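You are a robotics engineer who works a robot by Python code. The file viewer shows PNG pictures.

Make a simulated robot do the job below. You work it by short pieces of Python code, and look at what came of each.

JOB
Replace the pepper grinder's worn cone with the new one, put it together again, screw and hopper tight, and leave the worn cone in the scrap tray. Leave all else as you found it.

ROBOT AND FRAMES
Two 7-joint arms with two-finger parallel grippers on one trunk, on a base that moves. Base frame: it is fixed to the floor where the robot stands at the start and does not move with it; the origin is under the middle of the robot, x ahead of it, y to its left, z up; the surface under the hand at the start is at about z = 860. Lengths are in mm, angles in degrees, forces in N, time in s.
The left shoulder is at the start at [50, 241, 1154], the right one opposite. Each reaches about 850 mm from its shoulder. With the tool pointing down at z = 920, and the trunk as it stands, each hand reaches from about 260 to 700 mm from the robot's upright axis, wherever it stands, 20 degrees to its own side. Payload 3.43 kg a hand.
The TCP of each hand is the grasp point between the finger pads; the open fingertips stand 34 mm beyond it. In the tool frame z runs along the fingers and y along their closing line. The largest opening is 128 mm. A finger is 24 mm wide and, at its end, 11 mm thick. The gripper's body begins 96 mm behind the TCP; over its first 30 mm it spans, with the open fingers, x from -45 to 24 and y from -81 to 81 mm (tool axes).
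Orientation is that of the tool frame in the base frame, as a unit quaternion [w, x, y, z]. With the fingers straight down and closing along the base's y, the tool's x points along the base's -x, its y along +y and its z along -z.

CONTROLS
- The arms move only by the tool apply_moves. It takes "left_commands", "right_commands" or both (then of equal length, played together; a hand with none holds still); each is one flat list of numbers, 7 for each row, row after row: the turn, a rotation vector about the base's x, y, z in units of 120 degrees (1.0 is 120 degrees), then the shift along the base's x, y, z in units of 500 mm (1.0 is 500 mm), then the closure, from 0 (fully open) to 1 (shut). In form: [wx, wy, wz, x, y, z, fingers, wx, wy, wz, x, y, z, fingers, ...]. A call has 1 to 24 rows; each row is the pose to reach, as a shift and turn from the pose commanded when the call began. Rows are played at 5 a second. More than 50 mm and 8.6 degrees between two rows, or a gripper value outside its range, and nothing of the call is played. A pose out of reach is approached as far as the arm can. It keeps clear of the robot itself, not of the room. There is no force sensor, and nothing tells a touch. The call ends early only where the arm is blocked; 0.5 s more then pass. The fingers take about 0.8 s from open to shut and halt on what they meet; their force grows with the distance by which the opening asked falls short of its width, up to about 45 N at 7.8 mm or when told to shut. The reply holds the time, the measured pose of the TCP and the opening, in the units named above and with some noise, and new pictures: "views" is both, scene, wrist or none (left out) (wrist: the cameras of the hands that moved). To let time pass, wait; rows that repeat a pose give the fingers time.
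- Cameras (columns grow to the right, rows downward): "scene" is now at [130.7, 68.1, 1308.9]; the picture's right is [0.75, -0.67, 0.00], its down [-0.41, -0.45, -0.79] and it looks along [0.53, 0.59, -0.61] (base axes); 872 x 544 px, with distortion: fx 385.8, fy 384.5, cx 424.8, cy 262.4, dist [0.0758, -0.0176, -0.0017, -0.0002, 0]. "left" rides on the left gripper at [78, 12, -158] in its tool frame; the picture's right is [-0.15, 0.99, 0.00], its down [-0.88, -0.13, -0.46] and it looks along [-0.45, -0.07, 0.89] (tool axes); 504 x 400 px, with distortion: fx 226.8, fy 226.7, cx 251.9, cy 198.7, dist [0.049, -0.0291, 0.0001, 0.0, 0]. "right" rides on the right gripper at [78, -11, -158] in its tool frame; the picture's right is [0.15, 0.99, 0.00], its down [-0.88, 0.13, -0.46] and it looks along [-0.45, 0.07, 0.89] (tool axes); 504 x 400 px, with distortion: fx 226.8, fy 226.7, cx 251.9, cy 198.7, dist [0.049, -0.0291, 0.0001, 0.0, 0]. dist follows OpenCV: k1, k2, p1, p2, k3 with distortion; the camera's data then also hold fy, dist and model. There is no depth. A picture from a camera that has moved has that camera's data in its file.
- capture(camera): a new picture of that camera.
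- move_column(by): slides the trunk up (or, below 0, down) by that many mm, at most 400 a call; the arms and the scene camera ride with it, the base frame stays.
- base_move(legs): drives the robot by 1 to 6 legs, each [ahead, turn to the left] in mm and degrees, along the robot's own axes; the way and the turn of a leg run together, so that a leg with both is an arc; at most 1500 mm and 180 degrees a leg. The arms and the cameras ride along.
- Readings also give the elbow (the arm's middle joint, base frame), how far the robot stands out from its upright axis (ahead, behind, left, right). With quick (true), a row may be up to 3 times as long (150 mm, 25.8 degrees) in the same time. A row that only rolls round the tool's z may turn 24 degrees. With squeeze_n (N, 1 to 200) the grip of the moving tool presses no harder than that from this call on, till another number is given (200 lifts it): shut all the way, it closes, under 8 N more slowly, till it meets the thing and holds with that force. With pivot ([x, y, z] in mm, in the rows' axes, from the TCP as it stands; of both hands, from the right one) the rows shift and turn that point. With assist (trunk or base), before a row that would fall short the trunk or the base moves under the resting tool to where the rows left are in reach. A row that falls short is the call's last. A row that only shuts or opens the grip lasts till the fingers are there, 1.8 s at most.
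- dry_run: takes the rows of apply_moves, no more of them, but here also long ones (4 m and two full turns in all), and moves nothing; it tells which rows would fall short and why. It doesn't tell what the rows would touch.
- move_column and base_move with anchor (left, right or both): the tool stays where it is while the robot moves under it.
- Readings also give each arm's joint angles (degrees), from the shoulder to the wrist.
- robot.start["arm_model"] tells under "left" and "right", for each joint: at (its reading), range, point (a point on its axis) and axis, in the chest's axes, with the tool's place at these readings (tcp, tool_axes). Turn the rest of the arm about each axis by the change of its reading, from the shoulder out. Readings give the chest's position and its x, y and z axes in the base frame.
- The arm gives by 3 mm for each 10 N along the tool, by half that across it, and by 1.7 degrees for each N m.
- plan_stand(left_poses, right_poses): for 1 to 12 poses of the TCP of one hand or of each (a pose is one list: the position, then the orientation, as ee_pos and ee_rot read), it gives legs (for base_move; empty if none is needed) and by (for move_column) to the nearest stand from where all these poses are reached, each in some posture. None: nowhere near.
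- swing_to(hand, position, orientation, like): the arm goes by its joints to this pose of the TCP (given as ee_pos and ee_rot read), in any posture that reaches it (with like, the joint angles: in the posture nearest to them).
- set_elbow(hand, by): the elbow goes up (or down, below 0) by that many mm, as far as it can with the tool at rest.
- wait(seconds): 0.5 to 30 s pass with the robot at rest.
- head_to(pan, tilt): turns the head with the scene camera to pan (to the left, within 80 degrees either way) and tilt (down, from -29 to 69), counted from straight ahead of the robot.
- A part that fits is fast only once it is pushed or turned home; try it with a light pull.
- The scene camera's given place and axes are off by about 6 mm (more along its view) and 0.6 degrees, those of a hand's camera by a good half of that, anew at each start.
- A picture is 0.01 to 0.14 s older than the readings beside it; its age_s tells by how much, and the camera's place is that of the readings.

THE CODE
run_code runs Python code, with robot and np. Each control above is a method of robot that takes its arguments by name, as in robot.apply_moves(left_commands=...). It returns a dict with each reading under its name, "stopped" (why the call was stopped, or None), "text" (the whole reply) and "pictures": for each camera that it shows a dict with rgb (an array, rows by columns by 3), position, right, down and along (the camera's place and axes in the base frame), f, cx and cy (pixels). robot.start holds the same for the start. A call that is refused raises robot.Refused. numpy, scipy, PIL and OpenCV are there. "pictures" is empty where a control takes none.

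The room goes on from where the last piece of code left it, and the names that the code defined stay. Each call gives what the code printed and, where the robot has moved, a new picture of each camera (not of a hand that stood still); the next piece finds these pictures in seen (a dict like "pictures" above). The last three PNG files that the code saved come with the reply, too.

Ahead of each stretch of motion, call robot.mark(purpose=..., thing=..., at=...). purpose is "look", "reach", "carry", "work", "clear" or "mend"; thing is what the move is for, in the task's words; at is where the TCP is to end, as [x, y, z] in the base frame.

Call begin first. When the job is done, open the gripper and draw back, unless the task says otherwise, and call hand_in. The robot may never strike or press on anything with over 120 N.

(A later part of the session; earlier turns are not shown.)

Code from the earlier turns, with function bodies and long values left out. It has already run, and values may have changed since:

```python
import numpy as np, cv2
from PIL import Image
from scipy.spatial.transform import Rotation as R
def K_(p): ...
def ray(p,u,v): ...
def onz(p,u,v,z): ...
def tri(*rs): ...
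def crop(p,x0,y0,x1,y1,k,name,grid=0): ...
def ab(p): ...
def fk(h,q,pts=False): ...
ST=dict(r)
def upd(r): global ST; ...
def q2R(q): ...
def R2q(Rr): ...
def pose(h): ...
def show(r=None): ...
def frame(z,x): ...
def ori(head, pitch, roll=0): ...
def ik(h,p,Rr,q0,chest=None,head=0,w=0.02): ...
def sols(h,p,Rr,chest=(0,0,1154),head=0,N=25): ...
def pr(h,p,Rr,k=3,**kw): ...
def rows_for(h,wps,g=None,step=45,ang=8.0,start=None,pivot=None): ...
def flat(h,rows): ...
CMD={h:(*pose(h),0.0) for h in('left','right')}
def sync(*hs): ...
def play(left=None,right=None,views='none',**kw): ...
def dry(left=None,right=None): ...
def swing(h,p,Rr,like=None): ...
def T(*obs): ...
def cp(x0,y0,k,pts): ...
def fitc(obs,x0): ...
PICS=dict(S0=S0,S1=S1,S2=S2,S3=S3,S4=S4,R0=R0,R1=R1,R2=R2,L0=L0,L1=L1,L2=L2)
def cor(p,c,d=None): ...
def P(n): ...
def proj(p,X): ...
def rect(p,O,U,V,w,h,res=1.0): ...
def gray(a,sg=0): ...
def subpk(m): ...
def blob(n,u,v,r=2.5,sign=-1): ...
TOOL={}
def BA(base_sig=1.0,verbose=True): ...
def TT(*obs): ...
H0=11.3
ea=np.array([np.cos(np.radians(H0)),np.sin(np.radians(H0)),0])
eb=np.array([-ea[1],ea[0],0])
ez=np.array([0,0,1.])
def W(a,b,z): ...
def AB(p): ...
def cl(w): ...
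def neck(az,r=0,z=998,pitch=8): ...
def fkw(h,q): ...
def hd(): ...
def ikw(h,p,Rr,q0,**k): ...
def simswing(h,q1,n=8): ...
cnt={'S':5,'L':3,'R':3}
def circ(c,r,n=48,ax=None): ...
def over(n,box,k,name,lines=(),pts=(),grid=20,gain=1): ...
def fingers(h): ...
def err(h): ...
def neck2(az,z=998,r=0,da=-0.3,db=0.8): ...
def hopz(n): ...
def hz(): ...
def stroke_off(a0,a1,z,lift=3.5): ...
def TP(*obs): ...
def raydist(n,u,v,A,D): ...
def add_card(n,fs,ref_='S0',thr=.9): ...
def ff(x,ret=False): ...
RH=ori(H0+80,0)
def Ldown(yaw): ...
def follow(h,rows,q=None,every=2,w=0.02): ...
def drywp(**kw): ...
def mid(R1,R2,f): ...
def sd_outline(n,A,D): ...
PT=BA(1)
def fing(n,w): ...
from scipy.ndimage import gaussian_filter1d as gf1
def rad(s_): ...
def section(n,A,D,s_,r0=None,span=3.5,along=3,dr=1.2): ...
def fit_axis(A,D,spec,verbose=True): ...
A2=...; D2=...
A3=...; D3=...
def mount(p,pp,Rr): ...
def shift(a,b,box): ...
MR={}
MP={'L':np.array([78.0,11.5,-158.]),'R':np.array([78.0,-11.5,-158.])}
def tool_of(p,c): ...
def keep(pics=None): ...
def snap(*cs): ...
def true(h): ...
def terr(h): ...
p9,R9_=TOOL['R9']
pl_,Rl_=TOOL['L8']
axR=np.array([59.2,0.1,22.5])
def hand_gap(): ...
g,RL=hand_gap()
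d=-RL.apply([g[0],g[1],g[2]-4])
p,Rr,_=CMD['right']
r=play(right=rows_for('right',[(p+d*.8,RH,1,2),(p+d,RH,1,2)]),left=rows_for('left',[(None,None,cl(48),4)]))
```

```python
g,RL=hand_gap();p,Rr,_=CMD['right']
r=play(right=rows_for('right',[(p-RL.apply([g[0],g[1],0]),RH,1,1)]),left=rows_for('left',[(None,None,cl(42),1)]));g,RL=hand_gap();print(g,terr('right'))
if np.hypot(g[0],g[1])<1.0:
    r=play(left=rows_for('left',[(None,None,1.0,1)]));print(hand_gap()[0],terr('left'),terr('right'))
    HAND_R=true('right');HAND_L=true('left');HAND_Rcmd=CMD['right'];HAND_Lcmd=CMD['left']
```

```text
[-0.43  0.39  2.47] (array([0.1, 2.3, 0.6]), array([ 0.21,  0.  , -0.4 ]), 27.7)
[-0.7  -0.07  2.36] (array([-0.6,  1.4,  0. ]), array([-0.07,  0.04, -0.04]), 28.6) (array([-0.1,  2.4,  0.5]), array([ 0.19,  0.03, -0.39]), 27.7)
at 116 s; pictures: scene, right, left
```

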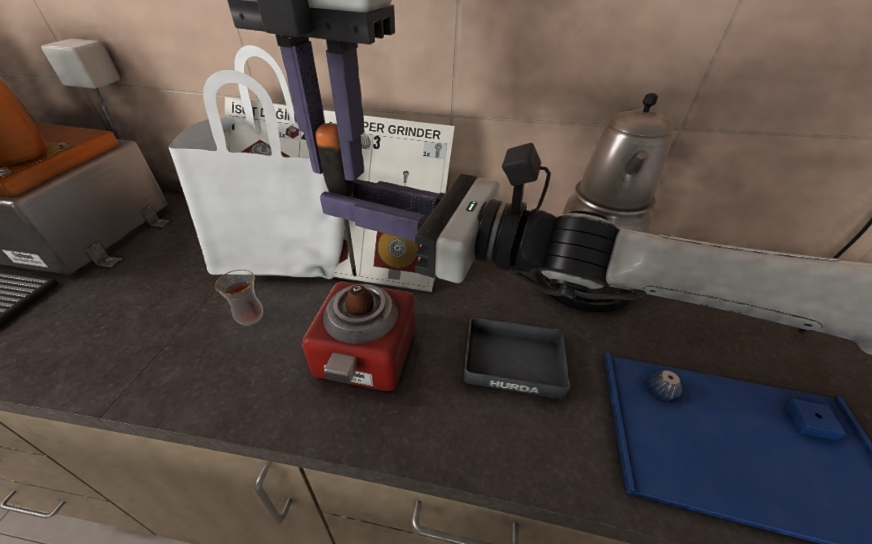

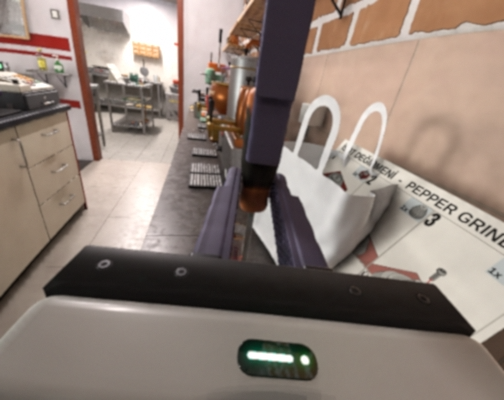

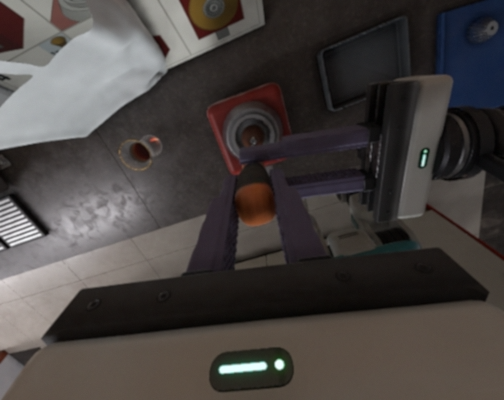

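```python
print('ring outer',fitc([(P('L6'),cp(180,50,7,[(243,525),(300,545),(420,545),(560,522),(680,482),(712,458),(660,436)])),(P('S8'),cp(325,275,14,[(113,440),(160,575),(300,650),(440,663),(640,615),(790,500),(843,370)]))],[475,601,982,38]))
print('ring inner',fitc([(P('L6'),cp(180,50,7,[(292,520),(360,530),(480,527),(600,495),(668,463)])),(P('S8'),cp(325,275,14,[(172,430),(240,560),(420,617),(620,575),(745,470),(780,360),(700,235)]))],[475,601,982,31]))
A0=W(0.3,0.6,0)
d=[raydist('L6',*q,A0,ez) for q in cp(180,50,7,[(378,322),(518,308),(368,375),(545,360),(358,410),(572,395),(347,450),(590,430),(345,480),(596,460),(350,520),(597,490),(418,308),(480,300),(446,285)])]
print(np.round(d,1))
print(fitc([(P('L6'),cp(180,50,7,[(378,322),(450,318),(518,308)])),(P('S8'),cp(325,275,14,[(348,232),(375,275),(440,292),(510,270),(550,210),(500,158)]))],[475,601,1005,11]))
```

```text
ring outer (array([474.44, 600.27, 979.38,  36.75]), array([-0.1, -0.6,  0.1,  0.2,  0.1,  0.3, -0.3, -0.1,  0.6,  0.1, -0.2, -0.4, -0.3,  0.2]))
ring inner (array([473.69, 599.6 , 980.21,  30.36]), array([-0.6, -0.4,  0.8,  0.1,  0.1,  0.3,  0.2, -0.1, -0.2, -0.3,  0.1,  0.1]))
[[1004.4   10. ]
 [1003.1  -10.8]
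 [ 997.5   12.9]
 [ 995.6  -13.9]
 [ 993.    15.3]
 [ 990.2  -17.3]
 [ 987.7   18.1]
 [ 984.9  -19.4]
 [ 983.5   19.2]
 [ 980.4  -19.8]
 [ 977.5   19.6]
 [ 976.   -19.4]
 [1005.3    3.8]
 [1005.    -5.4]
 [1007.7   -0.8]]
(array([ 474.39,  600.51, 1003.96,   10.15]), array([ 0.4, -0.3,  0.9, -0. , -0.1, -0.1, -0.3, -0.3, -0.2]))
at 116 s; pictures: none, as the robot has not moved
```

```python
G=np.array([474.4,600.4,0])
def cone_pose(C,zc,head,pitch=20,beyond=7):
    Rr=ori(head,pitch);M=Rr.as_matrix();f=np.array([np.cos(np.radians(head)),np.sin(np.radians(head)),0])
    corner=np.array([C[0],C[1],zc])+beyond*f
    return corner-M@np.array([-12,0,34.]),Rr
OFF={'right':np.zeros(3),'left':np.zeros(3)}
def setoff(h): OFF[h]=true(h)[0]-CMD[h][0]
OFF['right']=1.0*ea+2.3*eb+0.5*ez
PC,RC=cone_pose(G,981,H0+80)
robot.mark(purpose="reach",thing="worn cone (to steady it)",at=PC.tolist())
p,Rr,_=CMD['right']
rr=rows_for('right',[(p,Rr,cl(56),1),(PC-OFF['right']+25*ez,RC,cl(54),5),(PC-OFF['right']+3*ez,RC,cl(52),2)])
if 'every' in dry(right=rr):
    r=play(right=rr);show();print(terr('right'),AB(true('right')[0])-AB(PC),terr('left'));k_=snap();print(k_)
    crop(PICS[k_['R']],200,110,310,230,9,'a.png',grid=5);crop(PICS[k_['S']],320,235,400,335,10,'b.png',grid=5);crop(PICS[k_['L']],220,110,290,200,10,'c.png',grid=5)
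```

```text
every row is in reach
t 119.0 stopped None
left [474.2, 600.5, 1217.6] z [ 0.  0. -1.] x [1.   0.02 0.  ] w 28.6 q [134.7, 23.0, -124.1, 70.3, 132.0, -93.4, -154.1] elb [195.1, 711.4, 1422.2]
right [473.7, 577.1, 1004.0] z [-0.02  0.94 -0.34] x [-0.01  0.34  0.94] w 51.6 q [92.1, 13.5, -119.5, 83.6, -138.0, -13.9, 48.7] elb [411.3, 98.9, 1227.1]
base [2.9, 318.0, 11.3] out [614.0, 280.0, 422.0, 367.0] chest [3.7, 319.9, 1223.4] [-396.0, 5.0]
(array([-0.4,  0.3, -1.8]), array([ 0.15, -0.3 , -0.08]), 51.6) [-1.38 -1.97  0.74] (array([-0.6,  1.5, -0.2]), array([-0.04,  0.03, -0.03]), 28.6)
{'S': 'S12', 'L': 'L9', 'R': 'R11'}
at 119 s; pictures: scene, right, a.png, b.png, c.png
```

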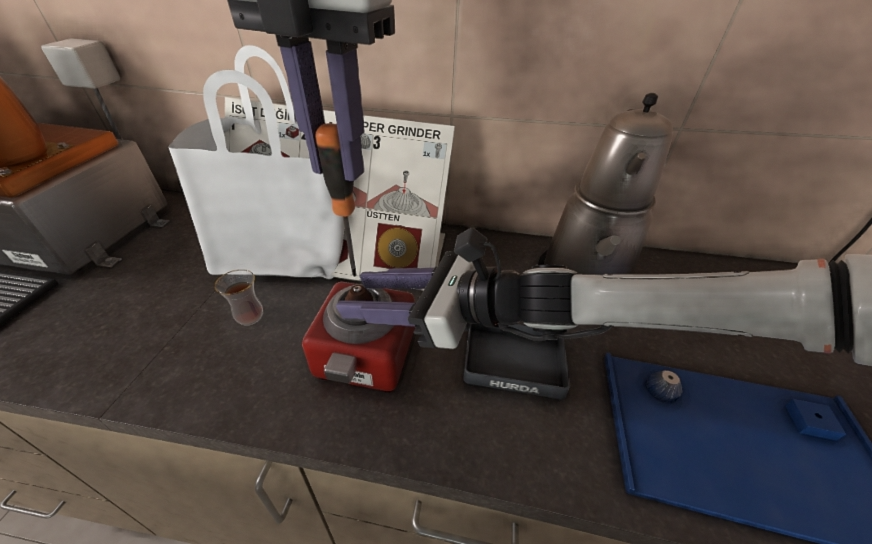

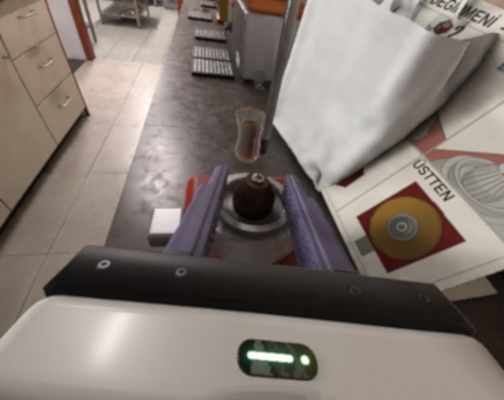

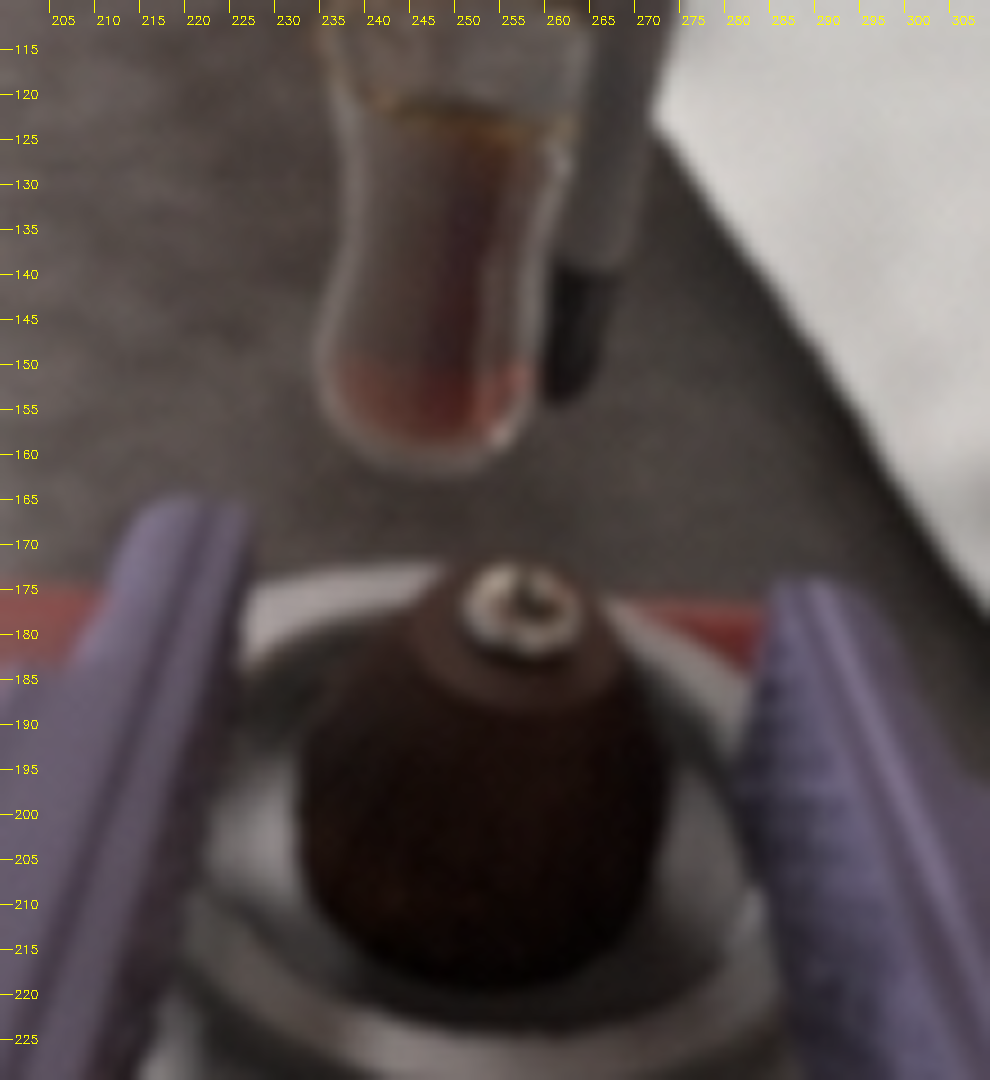

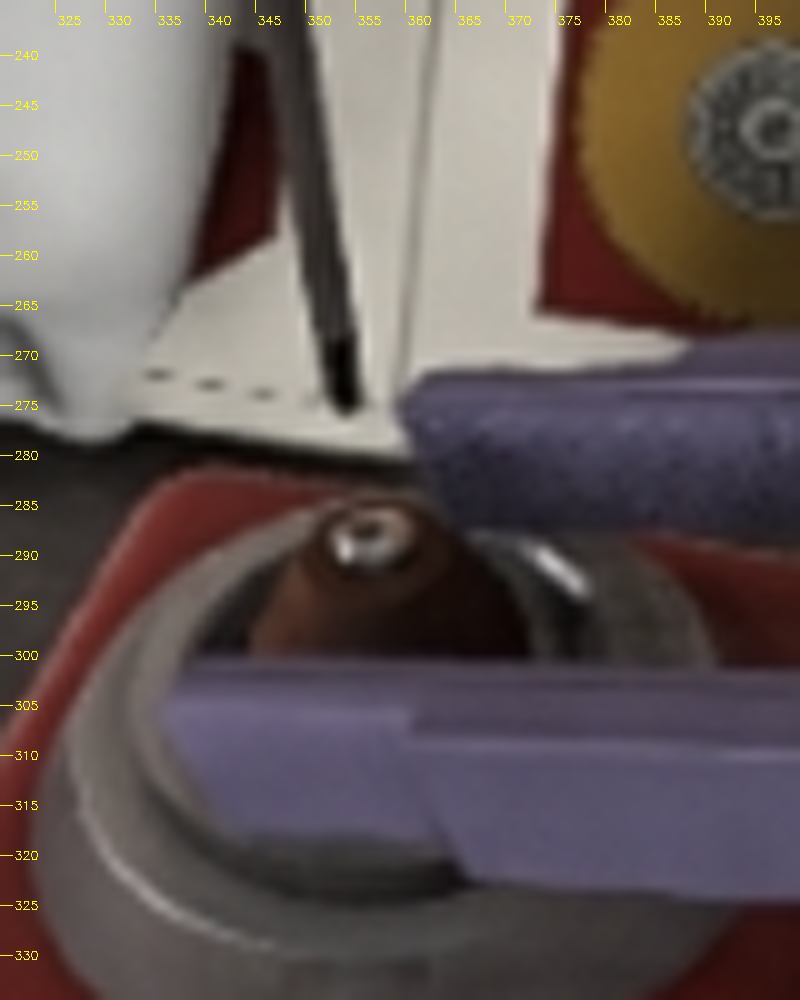

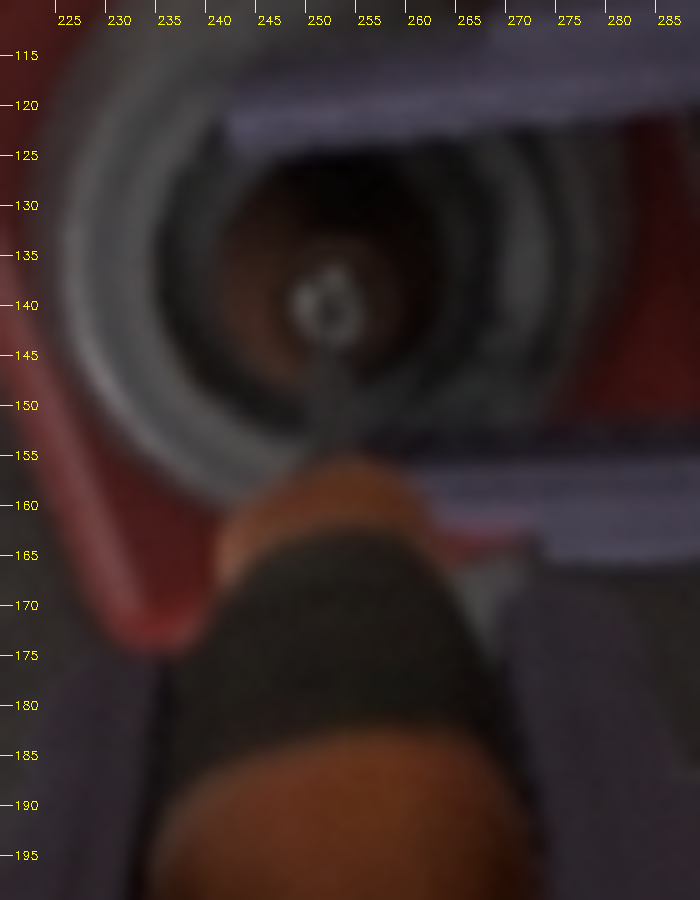

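```python
def avg(c,n=6):
    ps=[robot.capture(camera=c)['pictures'][c] for i in range(n)]
    p=dict(ps[-1]);p['rgb']=np.round(np.mean([q['rgb'].astype(np.float32) for q in ps],0)).astype(np.uint8)
    return keep({c:p})[c[0].upper()]
nR=avg('right');nS=avg('scene');print(nR,nS)
sc=TP((nS,356.3,287.7),(nR,257.7,176.2),('L9',252.5,140.2));print('screw',sc)
tp=TP((nS,354.2,276),(nR,261.6,154.7));print('tip',tp)
pL,RL=true('left');print(RL.inv().apply(tp[2]-pL))
A4,D4=fit_axis(tp[2],ez,[(nS,[8,20,30,40,50,65,80,110]),(nR,[6,20,30,40,50,60,70,80,90])]);print(AB(A4),RL.inv().apply(A4-pL),RL.inv().apply(D4)*100,RL.inv().apply(A4+D4*175-pL))
a=[cv2.resize(rect(P(n),W(7,7,1007),-eb,-ea,14,14,.05),None,fx=1.5,fy=1.5) for n in(nR,nS,'S9','L7')]
a=np.hstack([np.clip((x.astype(float)-x.min())*255/(x.max()-x.min()),0,255).astype(np.uint8) for x in a]);Image.fromarray(a).save('a.png')
over(nR,(240,130,280,195),16,'b.png',grid=5,gain=2.2)
```

```text
R12 S13
screw (array([   0.49,    0.84, 1007.76]), array([0.5, 0.8, 0.8]), array([ 474.72,  601.32, 1007.76]))
tip (array([  -0.63,    0.88, 1030.72]), array([0.4, 0.4]), array([ 473.61,  601.14, 1030.72]))
[ -0.22   0.26 186.1 ]
[('S13', 8, np.float64(0.2), np.float64(2.4), -0.2), ('S13', 20, np.float64(-0.0), np.float64(2.8), -0.0), ('S13', 30, np.float64(-0.0), np.float64(2.8), -0.1), ('S13', 40, np.float64(-0.7), np.float64(3.6), 0.6), ('S13', 50, np.float64(-0.1), np.float64(3.1), -0.0), ('S13', 65, np.float64(-1.7), np.float64(4.2), 1.5), ('S13', 80, np.float64(0.1), np.float64(2.9), -0.3), ('S13', 110, np.float64(-0.2), np.float64(12.9), -0.1), ('R12', 6, np.float64(0.2), np.float64(2.5), -0.4), ('R12', 20, np.float64(0.4), np.float64(3.1), -0.4), ('R12', 30, np.float64(0.1), np.float64(2.8), 0.1), ('R12', 40, np.float64(-0.2), np.float64(3.0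), 0.6), ('R12', 50, np.float64(-0.2), np.float64(3.0), 0.7), ('R12', 60, np.float64(0.3), np.float64(3.0), 0.4), ('R12', 70, np.float64(0.8), np.float64(3.6), 0.0), ('R12', 80, np.float64(1.2), np.float64(4.2), -0.2), ('R12', 90, np.float64(2.0), np.float64(4.2), -0.8)]
[  -0.96    0.7  1030.72] [ -0.52   0.49 186.1 ] [  1.7   -1.5  -99.97] [ 2.46 -2.13 11.15]
at 119 s; pictures: a.png, b.png
```

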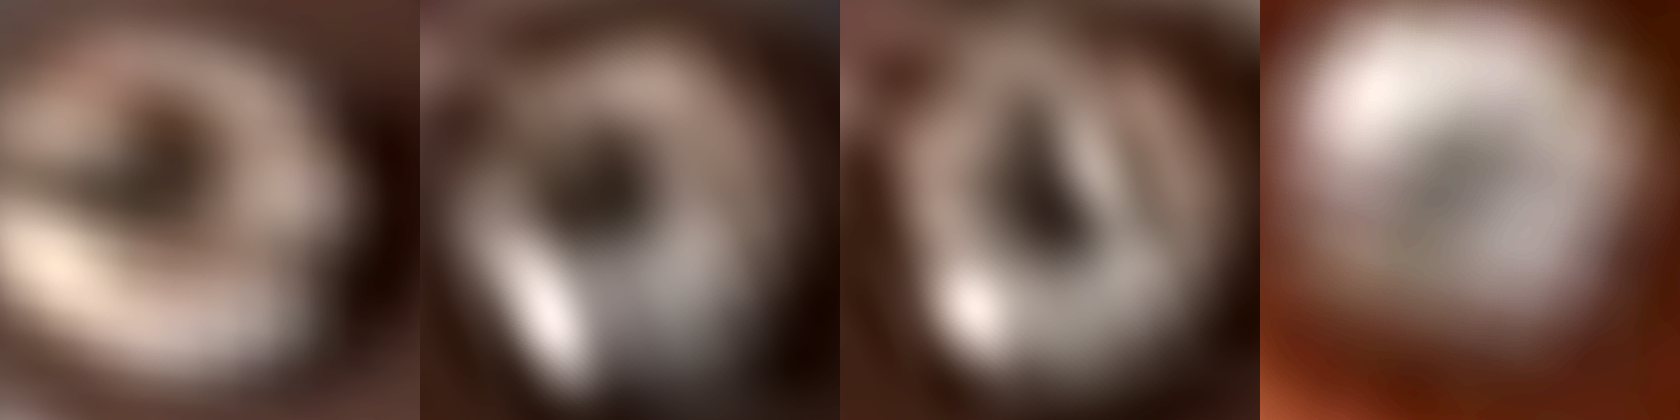

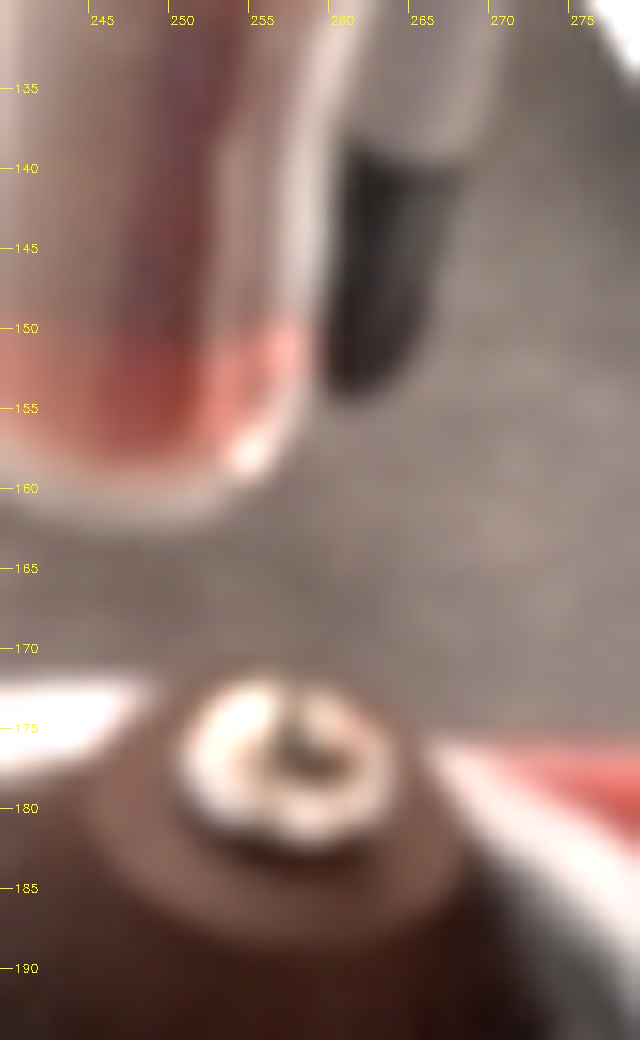

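```python
SC=W(0.4,0.7,1007.8)
TIPL=np.array([-0.25,0.25,186.1])
def tipw():
    p,Rr=true('left');return p+Rr.apply(TIPL)
PC,RC=cone_pose(SC,981,H0+80)
pr_,Rr_=true('right')
robot.mark(purpose="reach",thing="screw (bit into its head)",at=(SC+184*ez).tolist())
d=SC+2.5*ez-tipw();pl_,Rl_,_=CMD['left']
rr=rows_for('right',[(CMD['right'][0]+PC-pr_,RC,cl(46),2),(None,None,1.0,1)])
lr=rows_for('left',[(pl_+d,None,1.0,3)])
r=play(left=lr,right=rr);print(AB(true('right')[0])-AB(PC),terr('right'),terr('left'),AB(tipw())-AB(SC))
def look(tag='',z=1007.8,g=1.8):
    k=snap();X=np.r_[SC[:2],z];ims=[]
    for c,w,kk in(('R',22,12),('S',17,15),('L',17,15)):
        u,v=np.round(proj(P(k[c]),X)[0]).astype(int)
        over(k[c],(u-w,v-int(w*1.4),u+w,v+w),kk,'t.png',[np.array([X,X+25*ez]),np.array([X-5*ea,X+5*ea]),np.array([X-5*eb,X+5*eb])] if tag=='m' else [],grid=5,gain=g if c!='L' else 2.5)
        ims.append(np.array(Image.open('t.png'))[:590])
    Image.fromarray(np.hstack(ims)).save('a.png')
    import os;os.remove('t.png');return k
k_=look();print(k_)
```

```text
[-0.96  0.46  0.23] (array([-1.3,  0.8, -1.5]), array([ 0.17, -0.03, -0.13]), 40.4) (array([-1.3,  2.6, -0.2]), array([ 0.08,  0.05, -0.2 ]), 28.6) [-0.84  1.51  2.51]
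{'S': 'S14', 'L': 'L10', 'R': 'R13'}
at 121 s; pictures: scene, right, left, a.png
```

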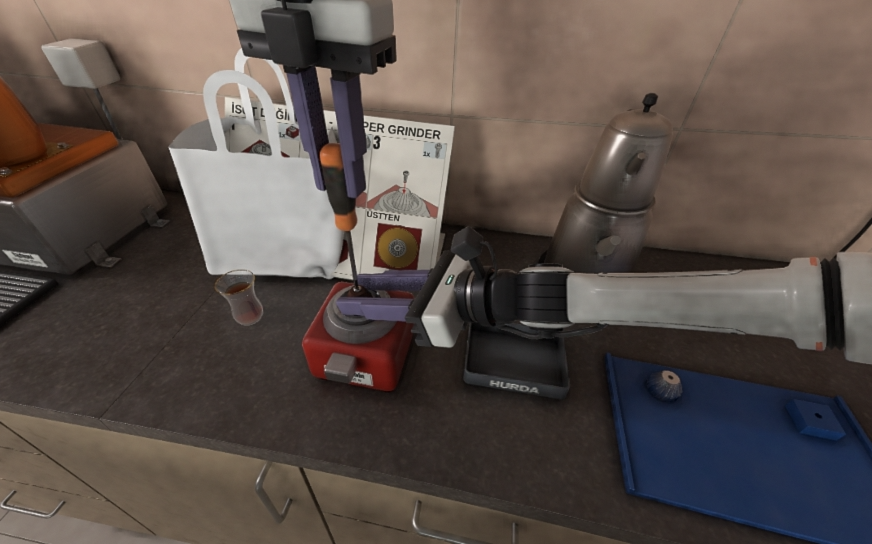

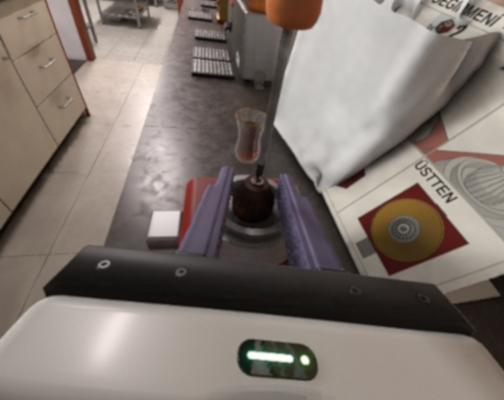

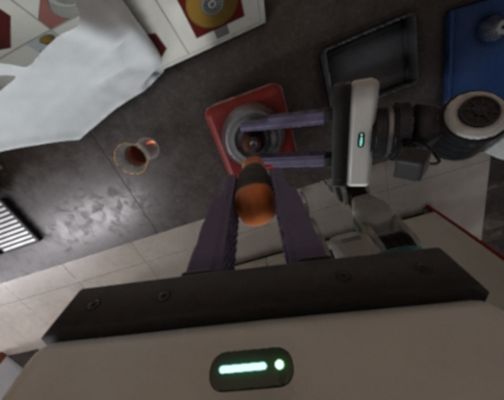

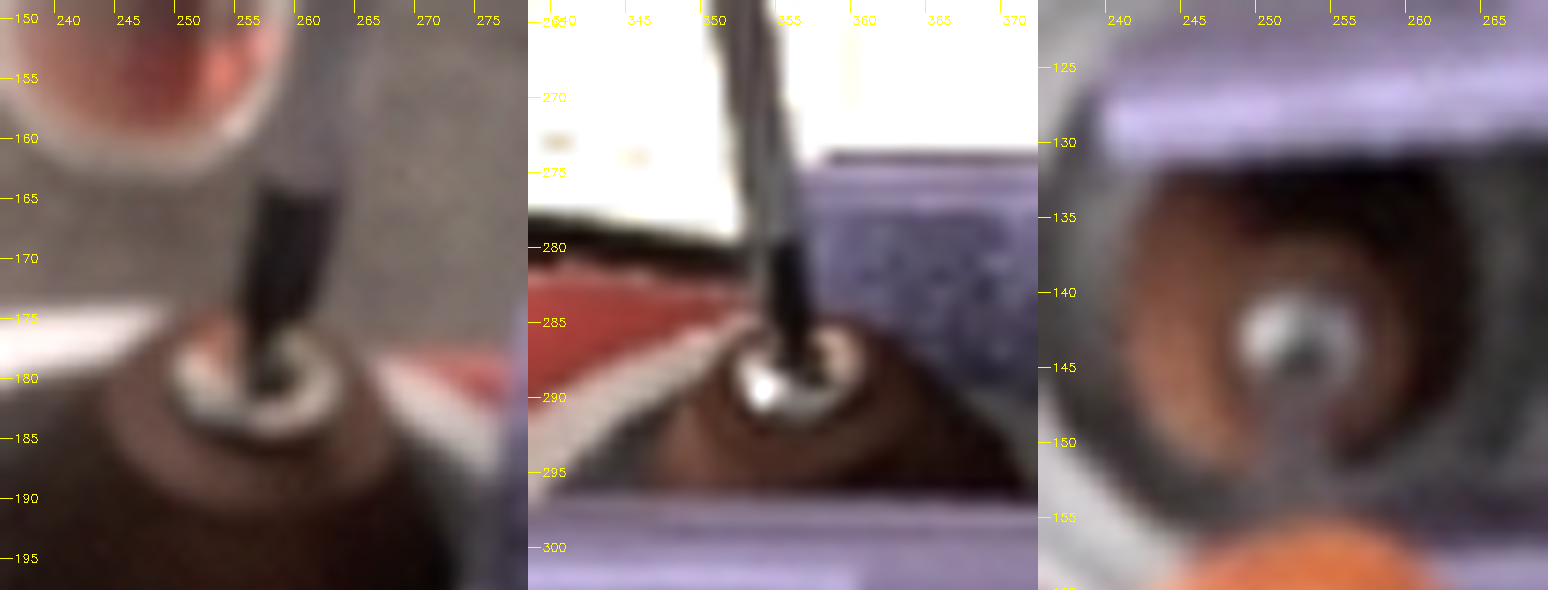

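```python
print('head',TP(('R13',256.7,179.4),('S14',356.3,288.2),('L10',252.9,143.3)))
print('black',TP(('R13',260.0,164.6),('S14',355.1,279.6)))
print('before: head',TP(('R12',257.1,177.1),('S13',356.3,288.2),('L9',252.5,140.2)),'black',TP(('R12',264.5,139.3),('S13',353.2,268.3)))
print(AB(tipw()),AB(SC))
for n,ss in(('R13',[5,9,20,30,40,50,60]),('S14',[20,30,40,50,60,80])):
    p,Rr=TOOL['L10'];print(n,[np.round(section(n,p+Rr.apply(TIPL),-Rr.as_matrix()[:,2],s_,dr=.5,span=2.5)[2],1).tolist() for s_ in ss])
```

```text
head (array([   0.29,    1.35, 1006.39]), array([0.6, 0.5, 0.4]), array([ 474.42,  601.78, 1006.39]))
black (array([  -0.24,    0.49, 1023.45]), array([0.2, 0.2]), array([ 474.07,  600.83, 1023.45]))
before: head (array([   0.26,    0.87, 1006.82]), array([0.8, 0.3, 0.8]), array([ 474.48,  601.31, 1006.82])) black (array([  -0.94,    0.44, 1044.87]), array([0.4, 0.4]), array([ 473.4 ,  600.65, 1044.87]))
[  -0.44    2.21 1010.31] [   0.4    0.7 1007.8]
R13 [[3.6, 1.0, 2.6], [3.2, 1.1, 2.8], [2.0, 0.5, 2.5], [2.3, 0.7, 2.8], [2.3, 1.2, 3.4], [6.9, 1.1, 2.9], [4.5, 0.8, 3.1]]
S14 [[7.1, 1.5, 2.9], [12.4, 1.6, 2.8], [14.2, 1.5, 2.8], [13.6, 1.5, 2.8], [9.5, 0.5, 3.5], [6.7, 1.2, 3.3]]
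at 121 s; pictures: none, as the robot has not moved
```

```python
def blackz(n,x=None):
    # height of the shaft/black-bit boundary on the screw's axis
    p=P(n);zs=np.arange(1008,1050,.1);X=np.r_[SC[:2],0] if x is None else x
    c=np.cross(X+1020*ez-p['position'],ez);c/=np.linalg.norm(c)
    pts=X+zs[None,:,None]*ez+np.linspace(-1.2,1.2,5)[:,None,None]*c
    uv=proj(p,pts.reshape(-1,3)).reshape(5,-1,2).astype(np.float32)
    v=cv2.remap(gray(p['rgb']),uv[...,0],uv[...,1],cv2.INTER_CUBIC).mean(0)
    g=gf1(np.log(v+8),7,order=1);g[:45]=0
    return round(float(zs[g.argmax()]),1)
print(blackz('R12'),blackz('R13'),blackz('S13'),blackz('S14'))
pl_,Rl_,_=CMD['left']
r=play(left=rows_for('left',[(pl_+.4*ea+.3*eb-1*ez,None,1.0,1),(pl_+.4*ea+.3*eb-6.5*ez,None,1.0,3)]))
k_=look();print(terr('left'),AB(tipw()),blackz(k_['R']),blackz(k_['S']))
```

```text
1044.7 1023.1 1021.7 1022.2
(array([-1.5,  0.8,  2.9]), array([-0.36,  0.37, -0.22]), 28.6) [  -1.27   -0.75 1006.84] 1018.7 1017.2
at 122 s; pictures: scene, left, a.png
```

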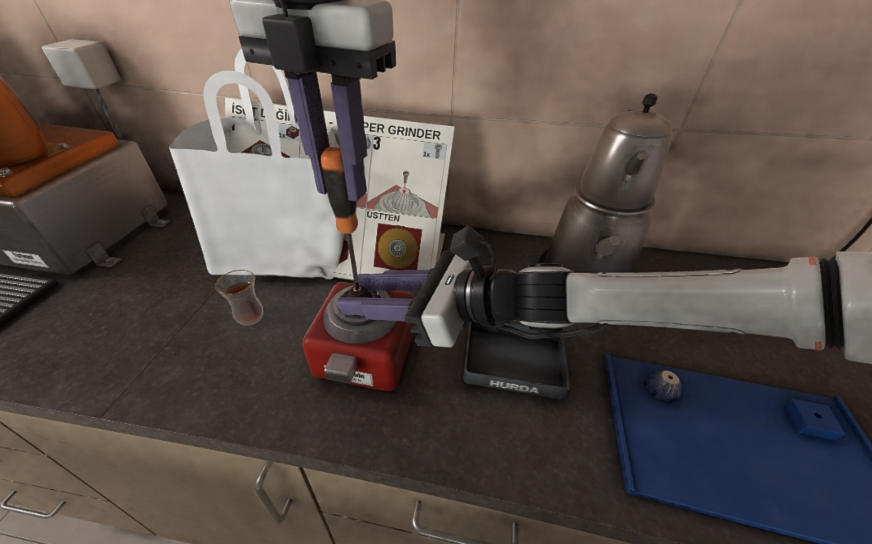

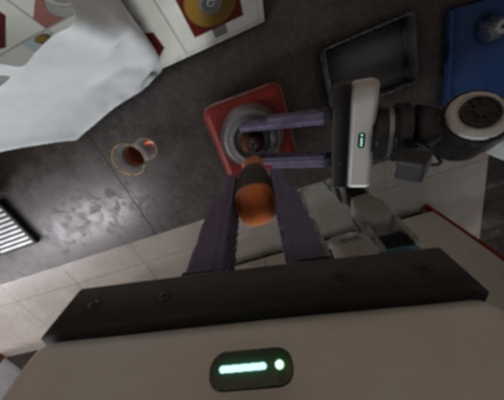

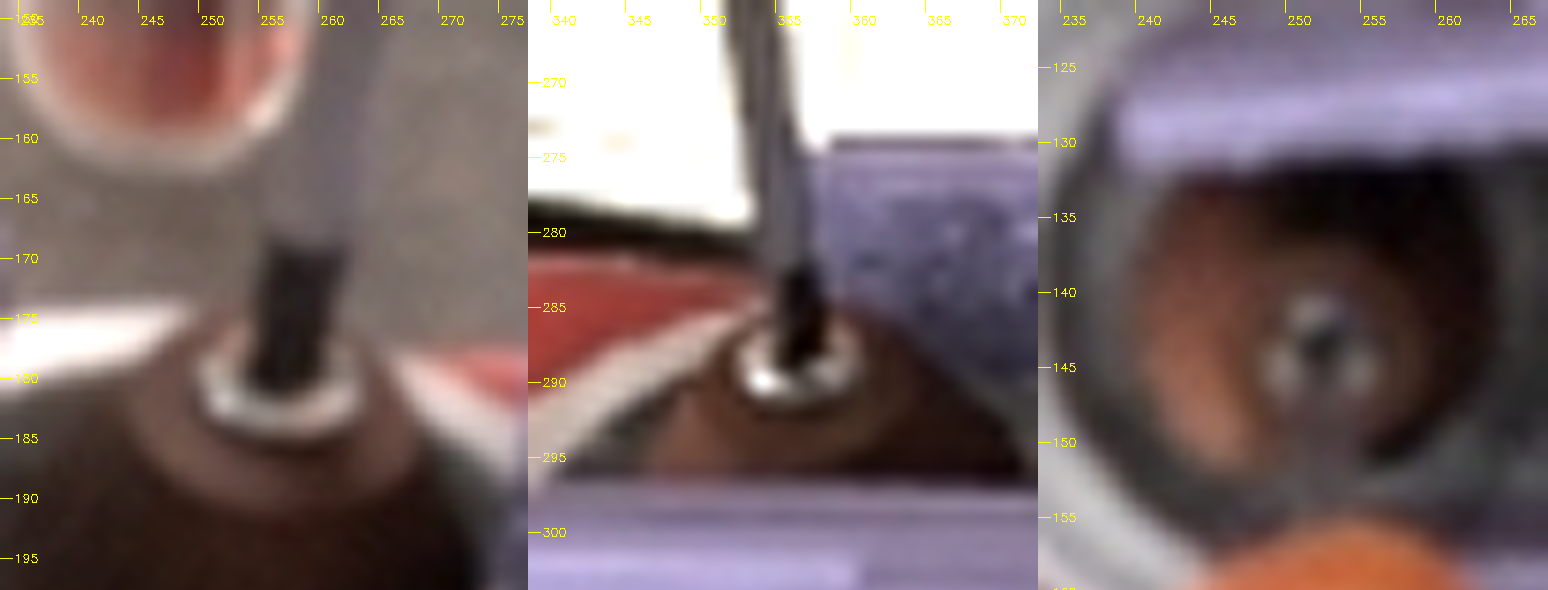

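```python
robot.mark(purpose="work",thing="screw (undo with the screwdriver)",at=CMD['left'][0].tolist())
yaw=-10
pl_,Rl_,_=CMD['left'];PD=pl_-1.5*ez
r=play(left=rows_for('left',[(PD,None,1.0,1),(PD,Ldown(35),1.0,6)]));yaw=35
k_=look();print(terr('left'),terr('right'),AB(tipw()),blackz(k_['R']),ST['left_joint angles'])
```

```text
(array([-0.6,  0.9,  4. ]), array([-0.31,  0.21, -0.14]), 28.6) (array([ 0.6,  0.2, -0.8]), array([-0.06, -0.09, -0.15]), 40.4) [   0.42   -0.63 1006.46] 1019.0 [131.6, 25.3, -121.9, 73.5, 128.7, -91.2, -107.0]
at 124 s; pictures: scene, left, a.png
```

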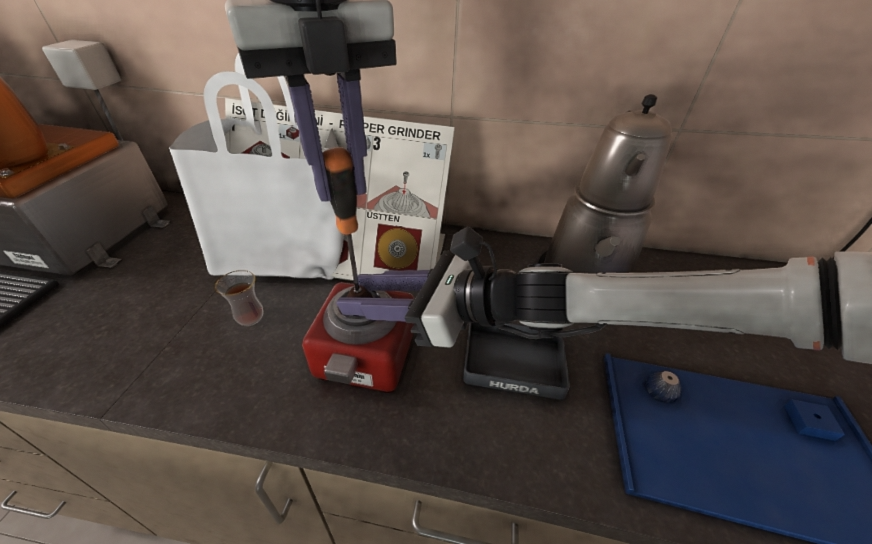

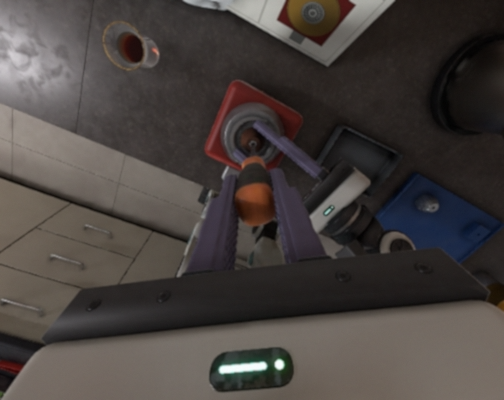

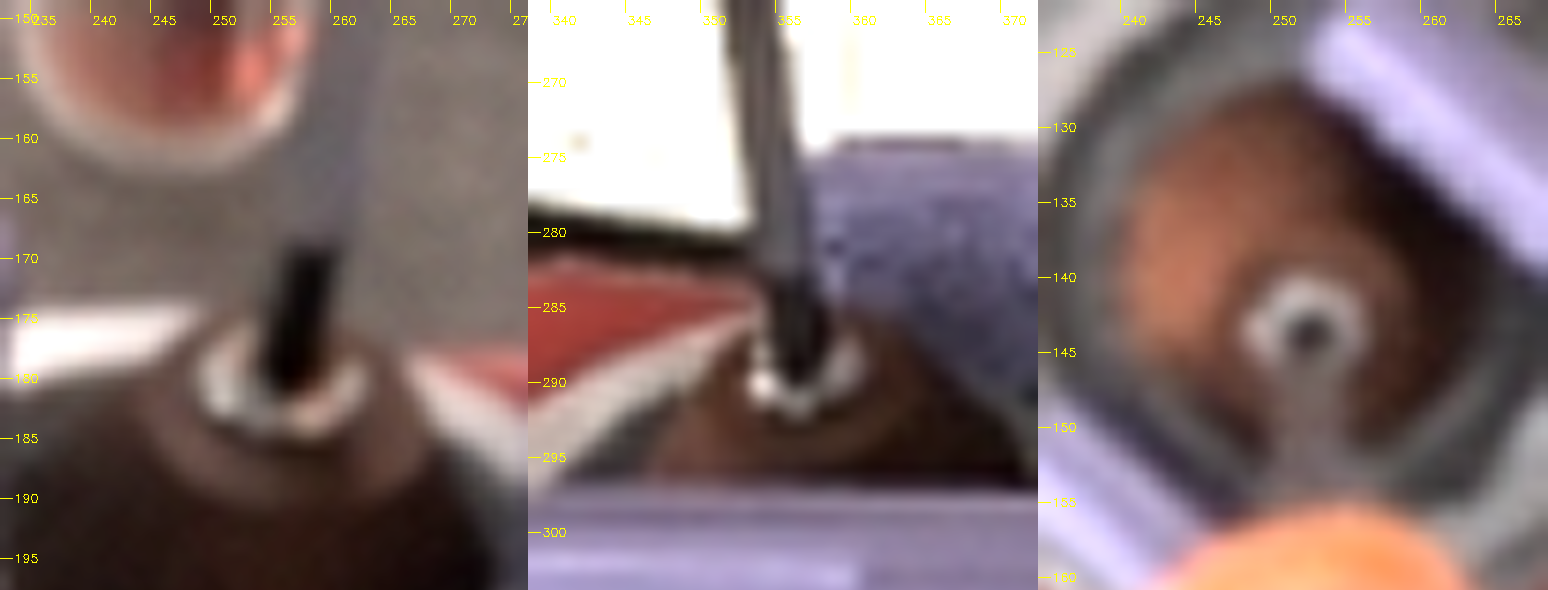

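```python
def rollrows(p,y0,y1,step=21,g=1.0):
    n=int(np.ceil(abs(y1-y0)/step));return [(np.array(p),Ldown(y0+(y1-y0)*i/n),g) for i in range(1,n+1)]
def playroll(rows,k=7):
    for i in range(0,len(rows),k): r=play(left=rows[i:i+k])
    return r
rows=rollrows(PD,35,305)
# rows past 180 degrees: keep the rotation vector continuous
def flat(h,rows):
    p0,R0_,_=CMD[h];o=[];prev=np.zeros(3)
    for p,Rr,g in rows:
        v=np.degrees((Rr*R0_.inv()).as_rotvec());a=np.linalg.norm(v)
        if a>1e-6:
            alt=v*(1-360/a)
            if np.linalg.norm(alt-prev)<np.linalg.norm(v-prev): v=alt
        prev=v;o+=list(v/120)+list((p-p0)/500)+[float(np.clip(g,0,1))]
    return [float(x) for x in o]
dry(left=rows)
try: r=play(left=rows)
except robot.Refused as e: print('refused',e);r=playroll(rows)
yaw=305
k_=look();print(r['t'],terr('left'),terr('right'),AB(tipw()),blackz(k_['R']),ST['left_joint angles'])
```

```text
every row is in reach
126.6 (array([-1.4,  2.2,  5. ]), array([-0.03,  0.44, -0.15]), 28.6) (array([-0.2, -0.2,  0.3]), array([ 0.05, -0.09, -0.14]), 40.4) [  -1.42    2.05 1007.45] 1019.1 [133.9, 23.2, -126.6, 72.8, 132.6, -89.6, 161.0]
at 127 s; pictures: scene, left, a.png
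```

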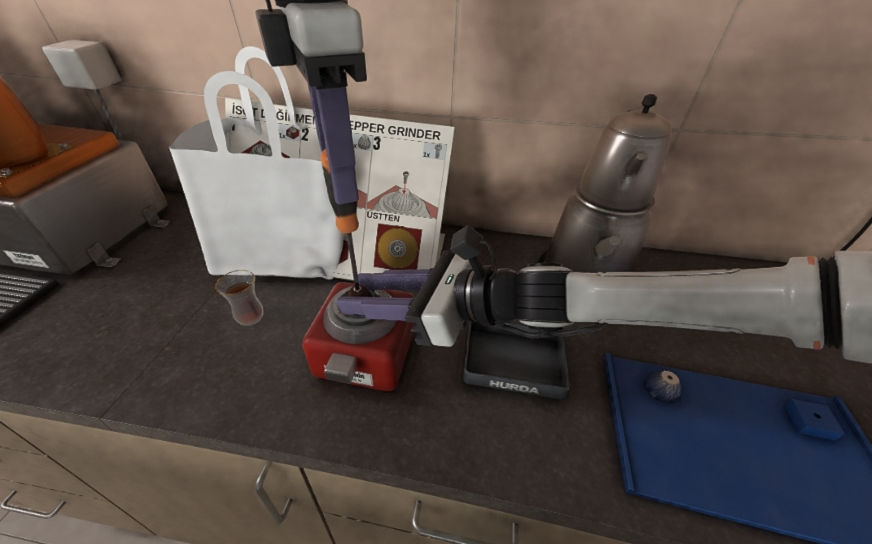

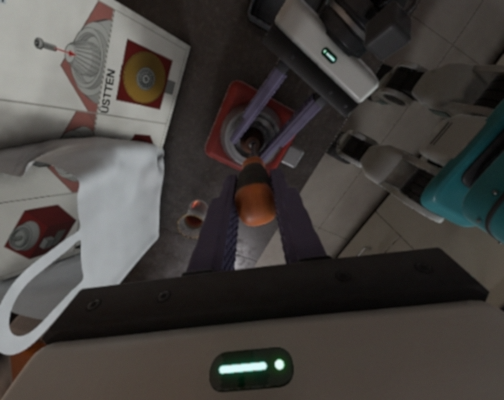

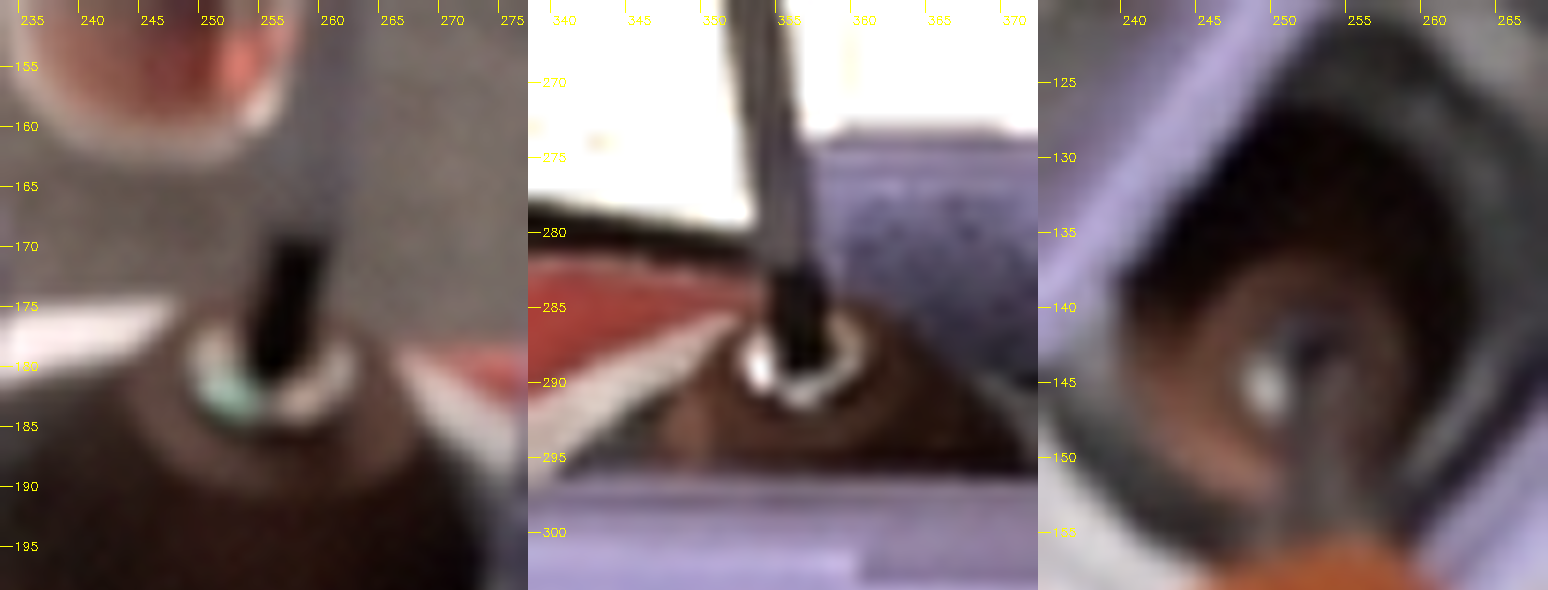

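```python
def rowedge(im,x0,x1,y0,y1,sign):
    g=gray(im);xs=np.linspace(x0,x1,5);ys=np.arange(y0,y1,.05)
    v=cv2.remap(g,np.tile(xs[:,None],(1,len(ys))).astype(np.float32),np.tile(ys,(5,1)).astype(np.float32),cv2.INTER_CUBIC).mean(0)
    d=gf1(v,12,order=1)*sign;i=d.argmax();w=np.clip(d-.5*d[i],0,None)*(abs(ys-ys[i])<2);return round(float((w*ys).sum()/w.sum()),2)
def meas(n):
    im=PICS[n]['rgb'];b=rowedge(im,256.5,259,160,175,-1);c=rowedge(im,253,259,188.5,195,-1);h=rowedge(im,253,259,178,187.5,-1)
    return b,h,c,'bit',round(c-b,2),'head',round(c-h,2)
for n in('R13','R14','R15','R16'):print(n,meas(n))
print(meas(avg('right')))
```

```text
R13 (163.97, 184.27, 190.86, 'bit', 26.89, 'head', 6.59)
R14 (168.96, 184.41, 190.88, 'bit', 21.92, 'head', 6.47)
R15 (169.13, 184.58, 190.68, 'bit', 21.55, 'head', 6.1)
R16 (169.35, 184.53, 190.89, 'bit', 21.54, 'head', 6.36)
(169.33, 184.53, 190.88, 'bit', 21.55, 'head', 6.35)
at 127 s; pictures: none, as the robot has not moved
```

```python
r=play(left=rows_for('left',[(PD+16*ez,None,1.0,2)]))
nR=avg('right',8);nS=avg('scene',8);print(nR,meas(nR),meas('R12'))
def zoomR(n,c=(256.3,179),w=13,k=22,gain=2):
    im=PICS[n]['rgb'].astype(np.float32);M=np.float32([[1/k,0,c[0]-w],[0,1/k,c[1]-w]])
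    return np.clip(cv2.warpAffine(im,M,(2*w*k,2*w*k),flags=cv2.INTER_LANCZOS4|cv2.WARP_INVERSE_MAP)*gain,0,255).astype(np.uint8)
Image.fromarray(np.vstack([np.hstack([zoomR('R12',(257.1,177),gain=1.5),zoomR(nR,gain=1.5)]),np.hstack([zoomR('S13',(356.3,288),gain=1.3),zoomR(nS,(356.3,288),gain=1.3)])])).save('a.png')
```

```text
R18 (162.25, 183.46, 190.78, 'bit', 28.53, 'head', 7.32) (174.4, 181.37, 189.37, 'bit', 14.97, 'head', 8.0)
at 127 s; pictures: scene, left, a.png
```

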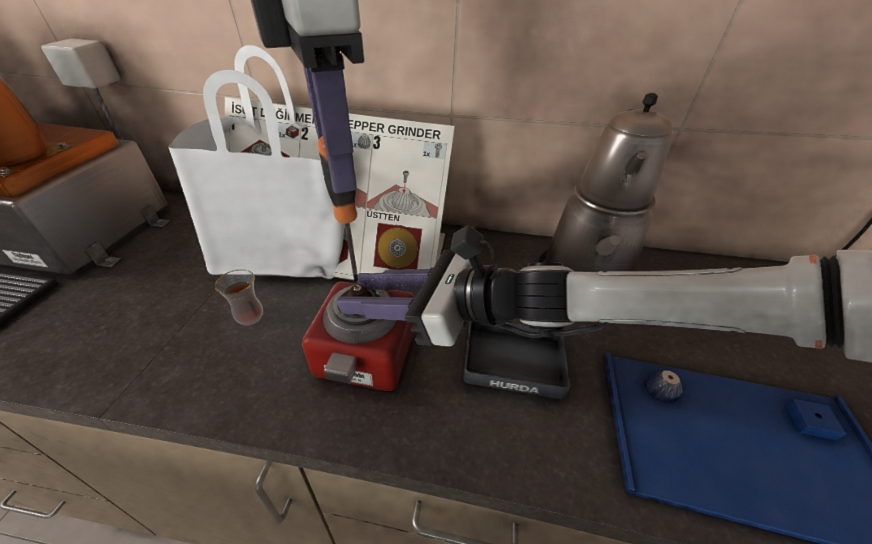

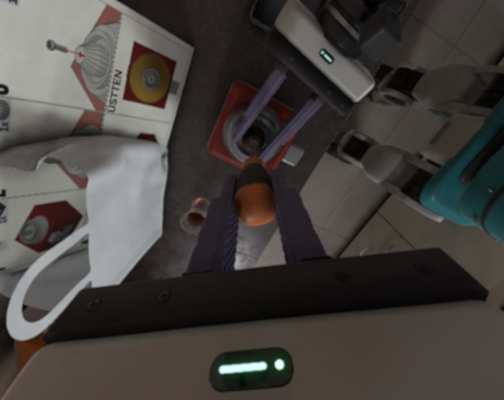

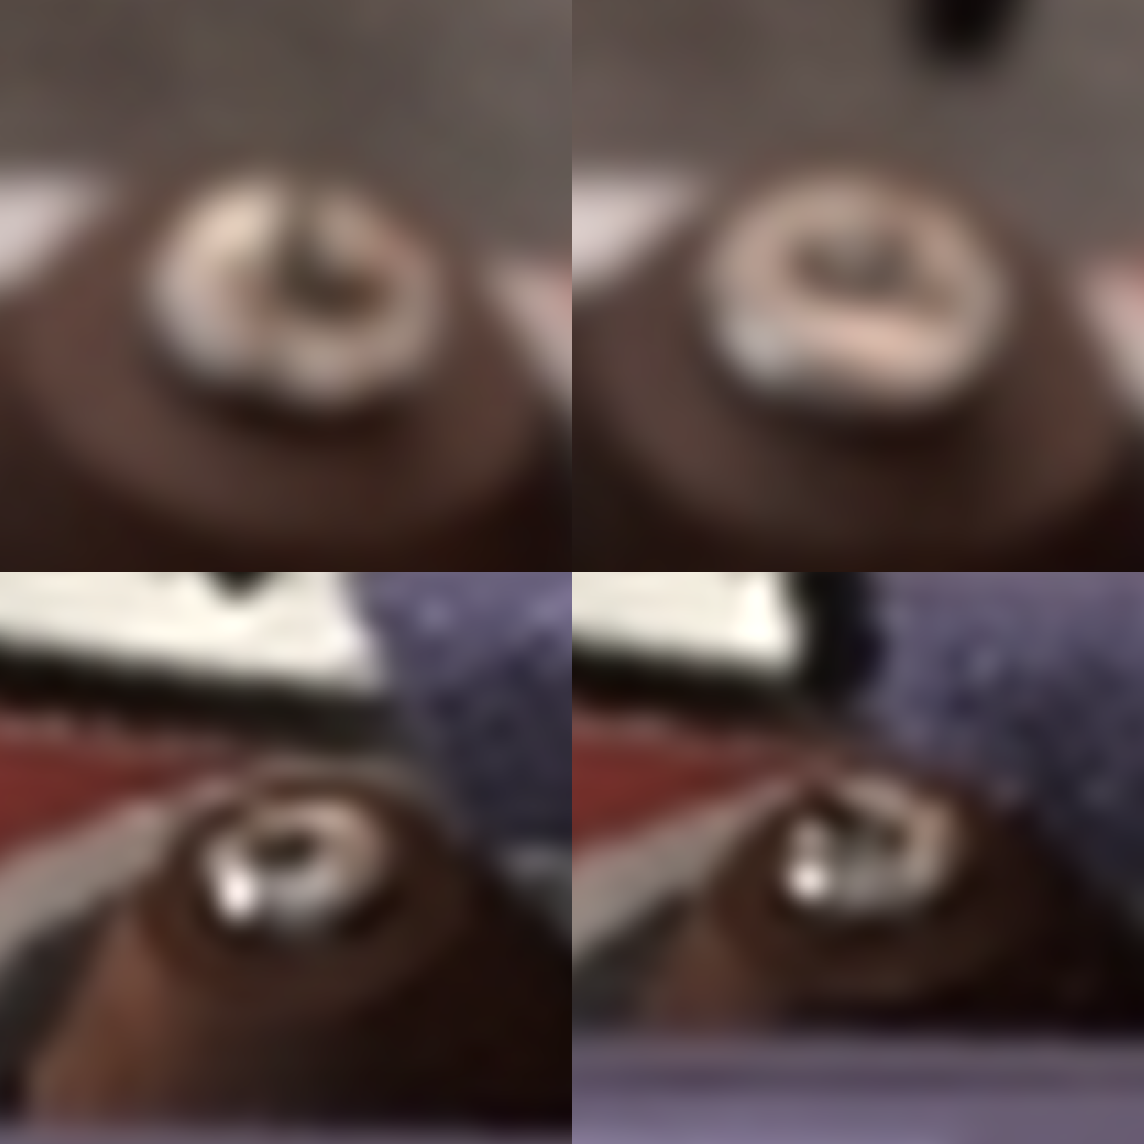

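```python
sturn=315
PD=PD+0.8*ez
def ustroke(check=True):
    global PD,sturn
    up=CMD['left'][0]
    rows=rollrows(up,305,35,22.6)+rows_for('left',[(PD+7.5*ez,Ldown(35),1.0,1),(PD,Ldown(35),1.0,2)],start=(up,Ldown(35)))
    r=play(left=rows);k=look();m=meas(k['R']);print('seated',m,terr('left'))
    return m
m=ustroke()
```

```text
seated (164.4, 184.46, 190.73, 'bit', 26.33, 'head', 6.27) (array([-1. ,  1.2,  5.8]), array([ 0.47, -0.04, -0.17]), 28.6)
at 131 s; pictures: scene, left, a.png
```

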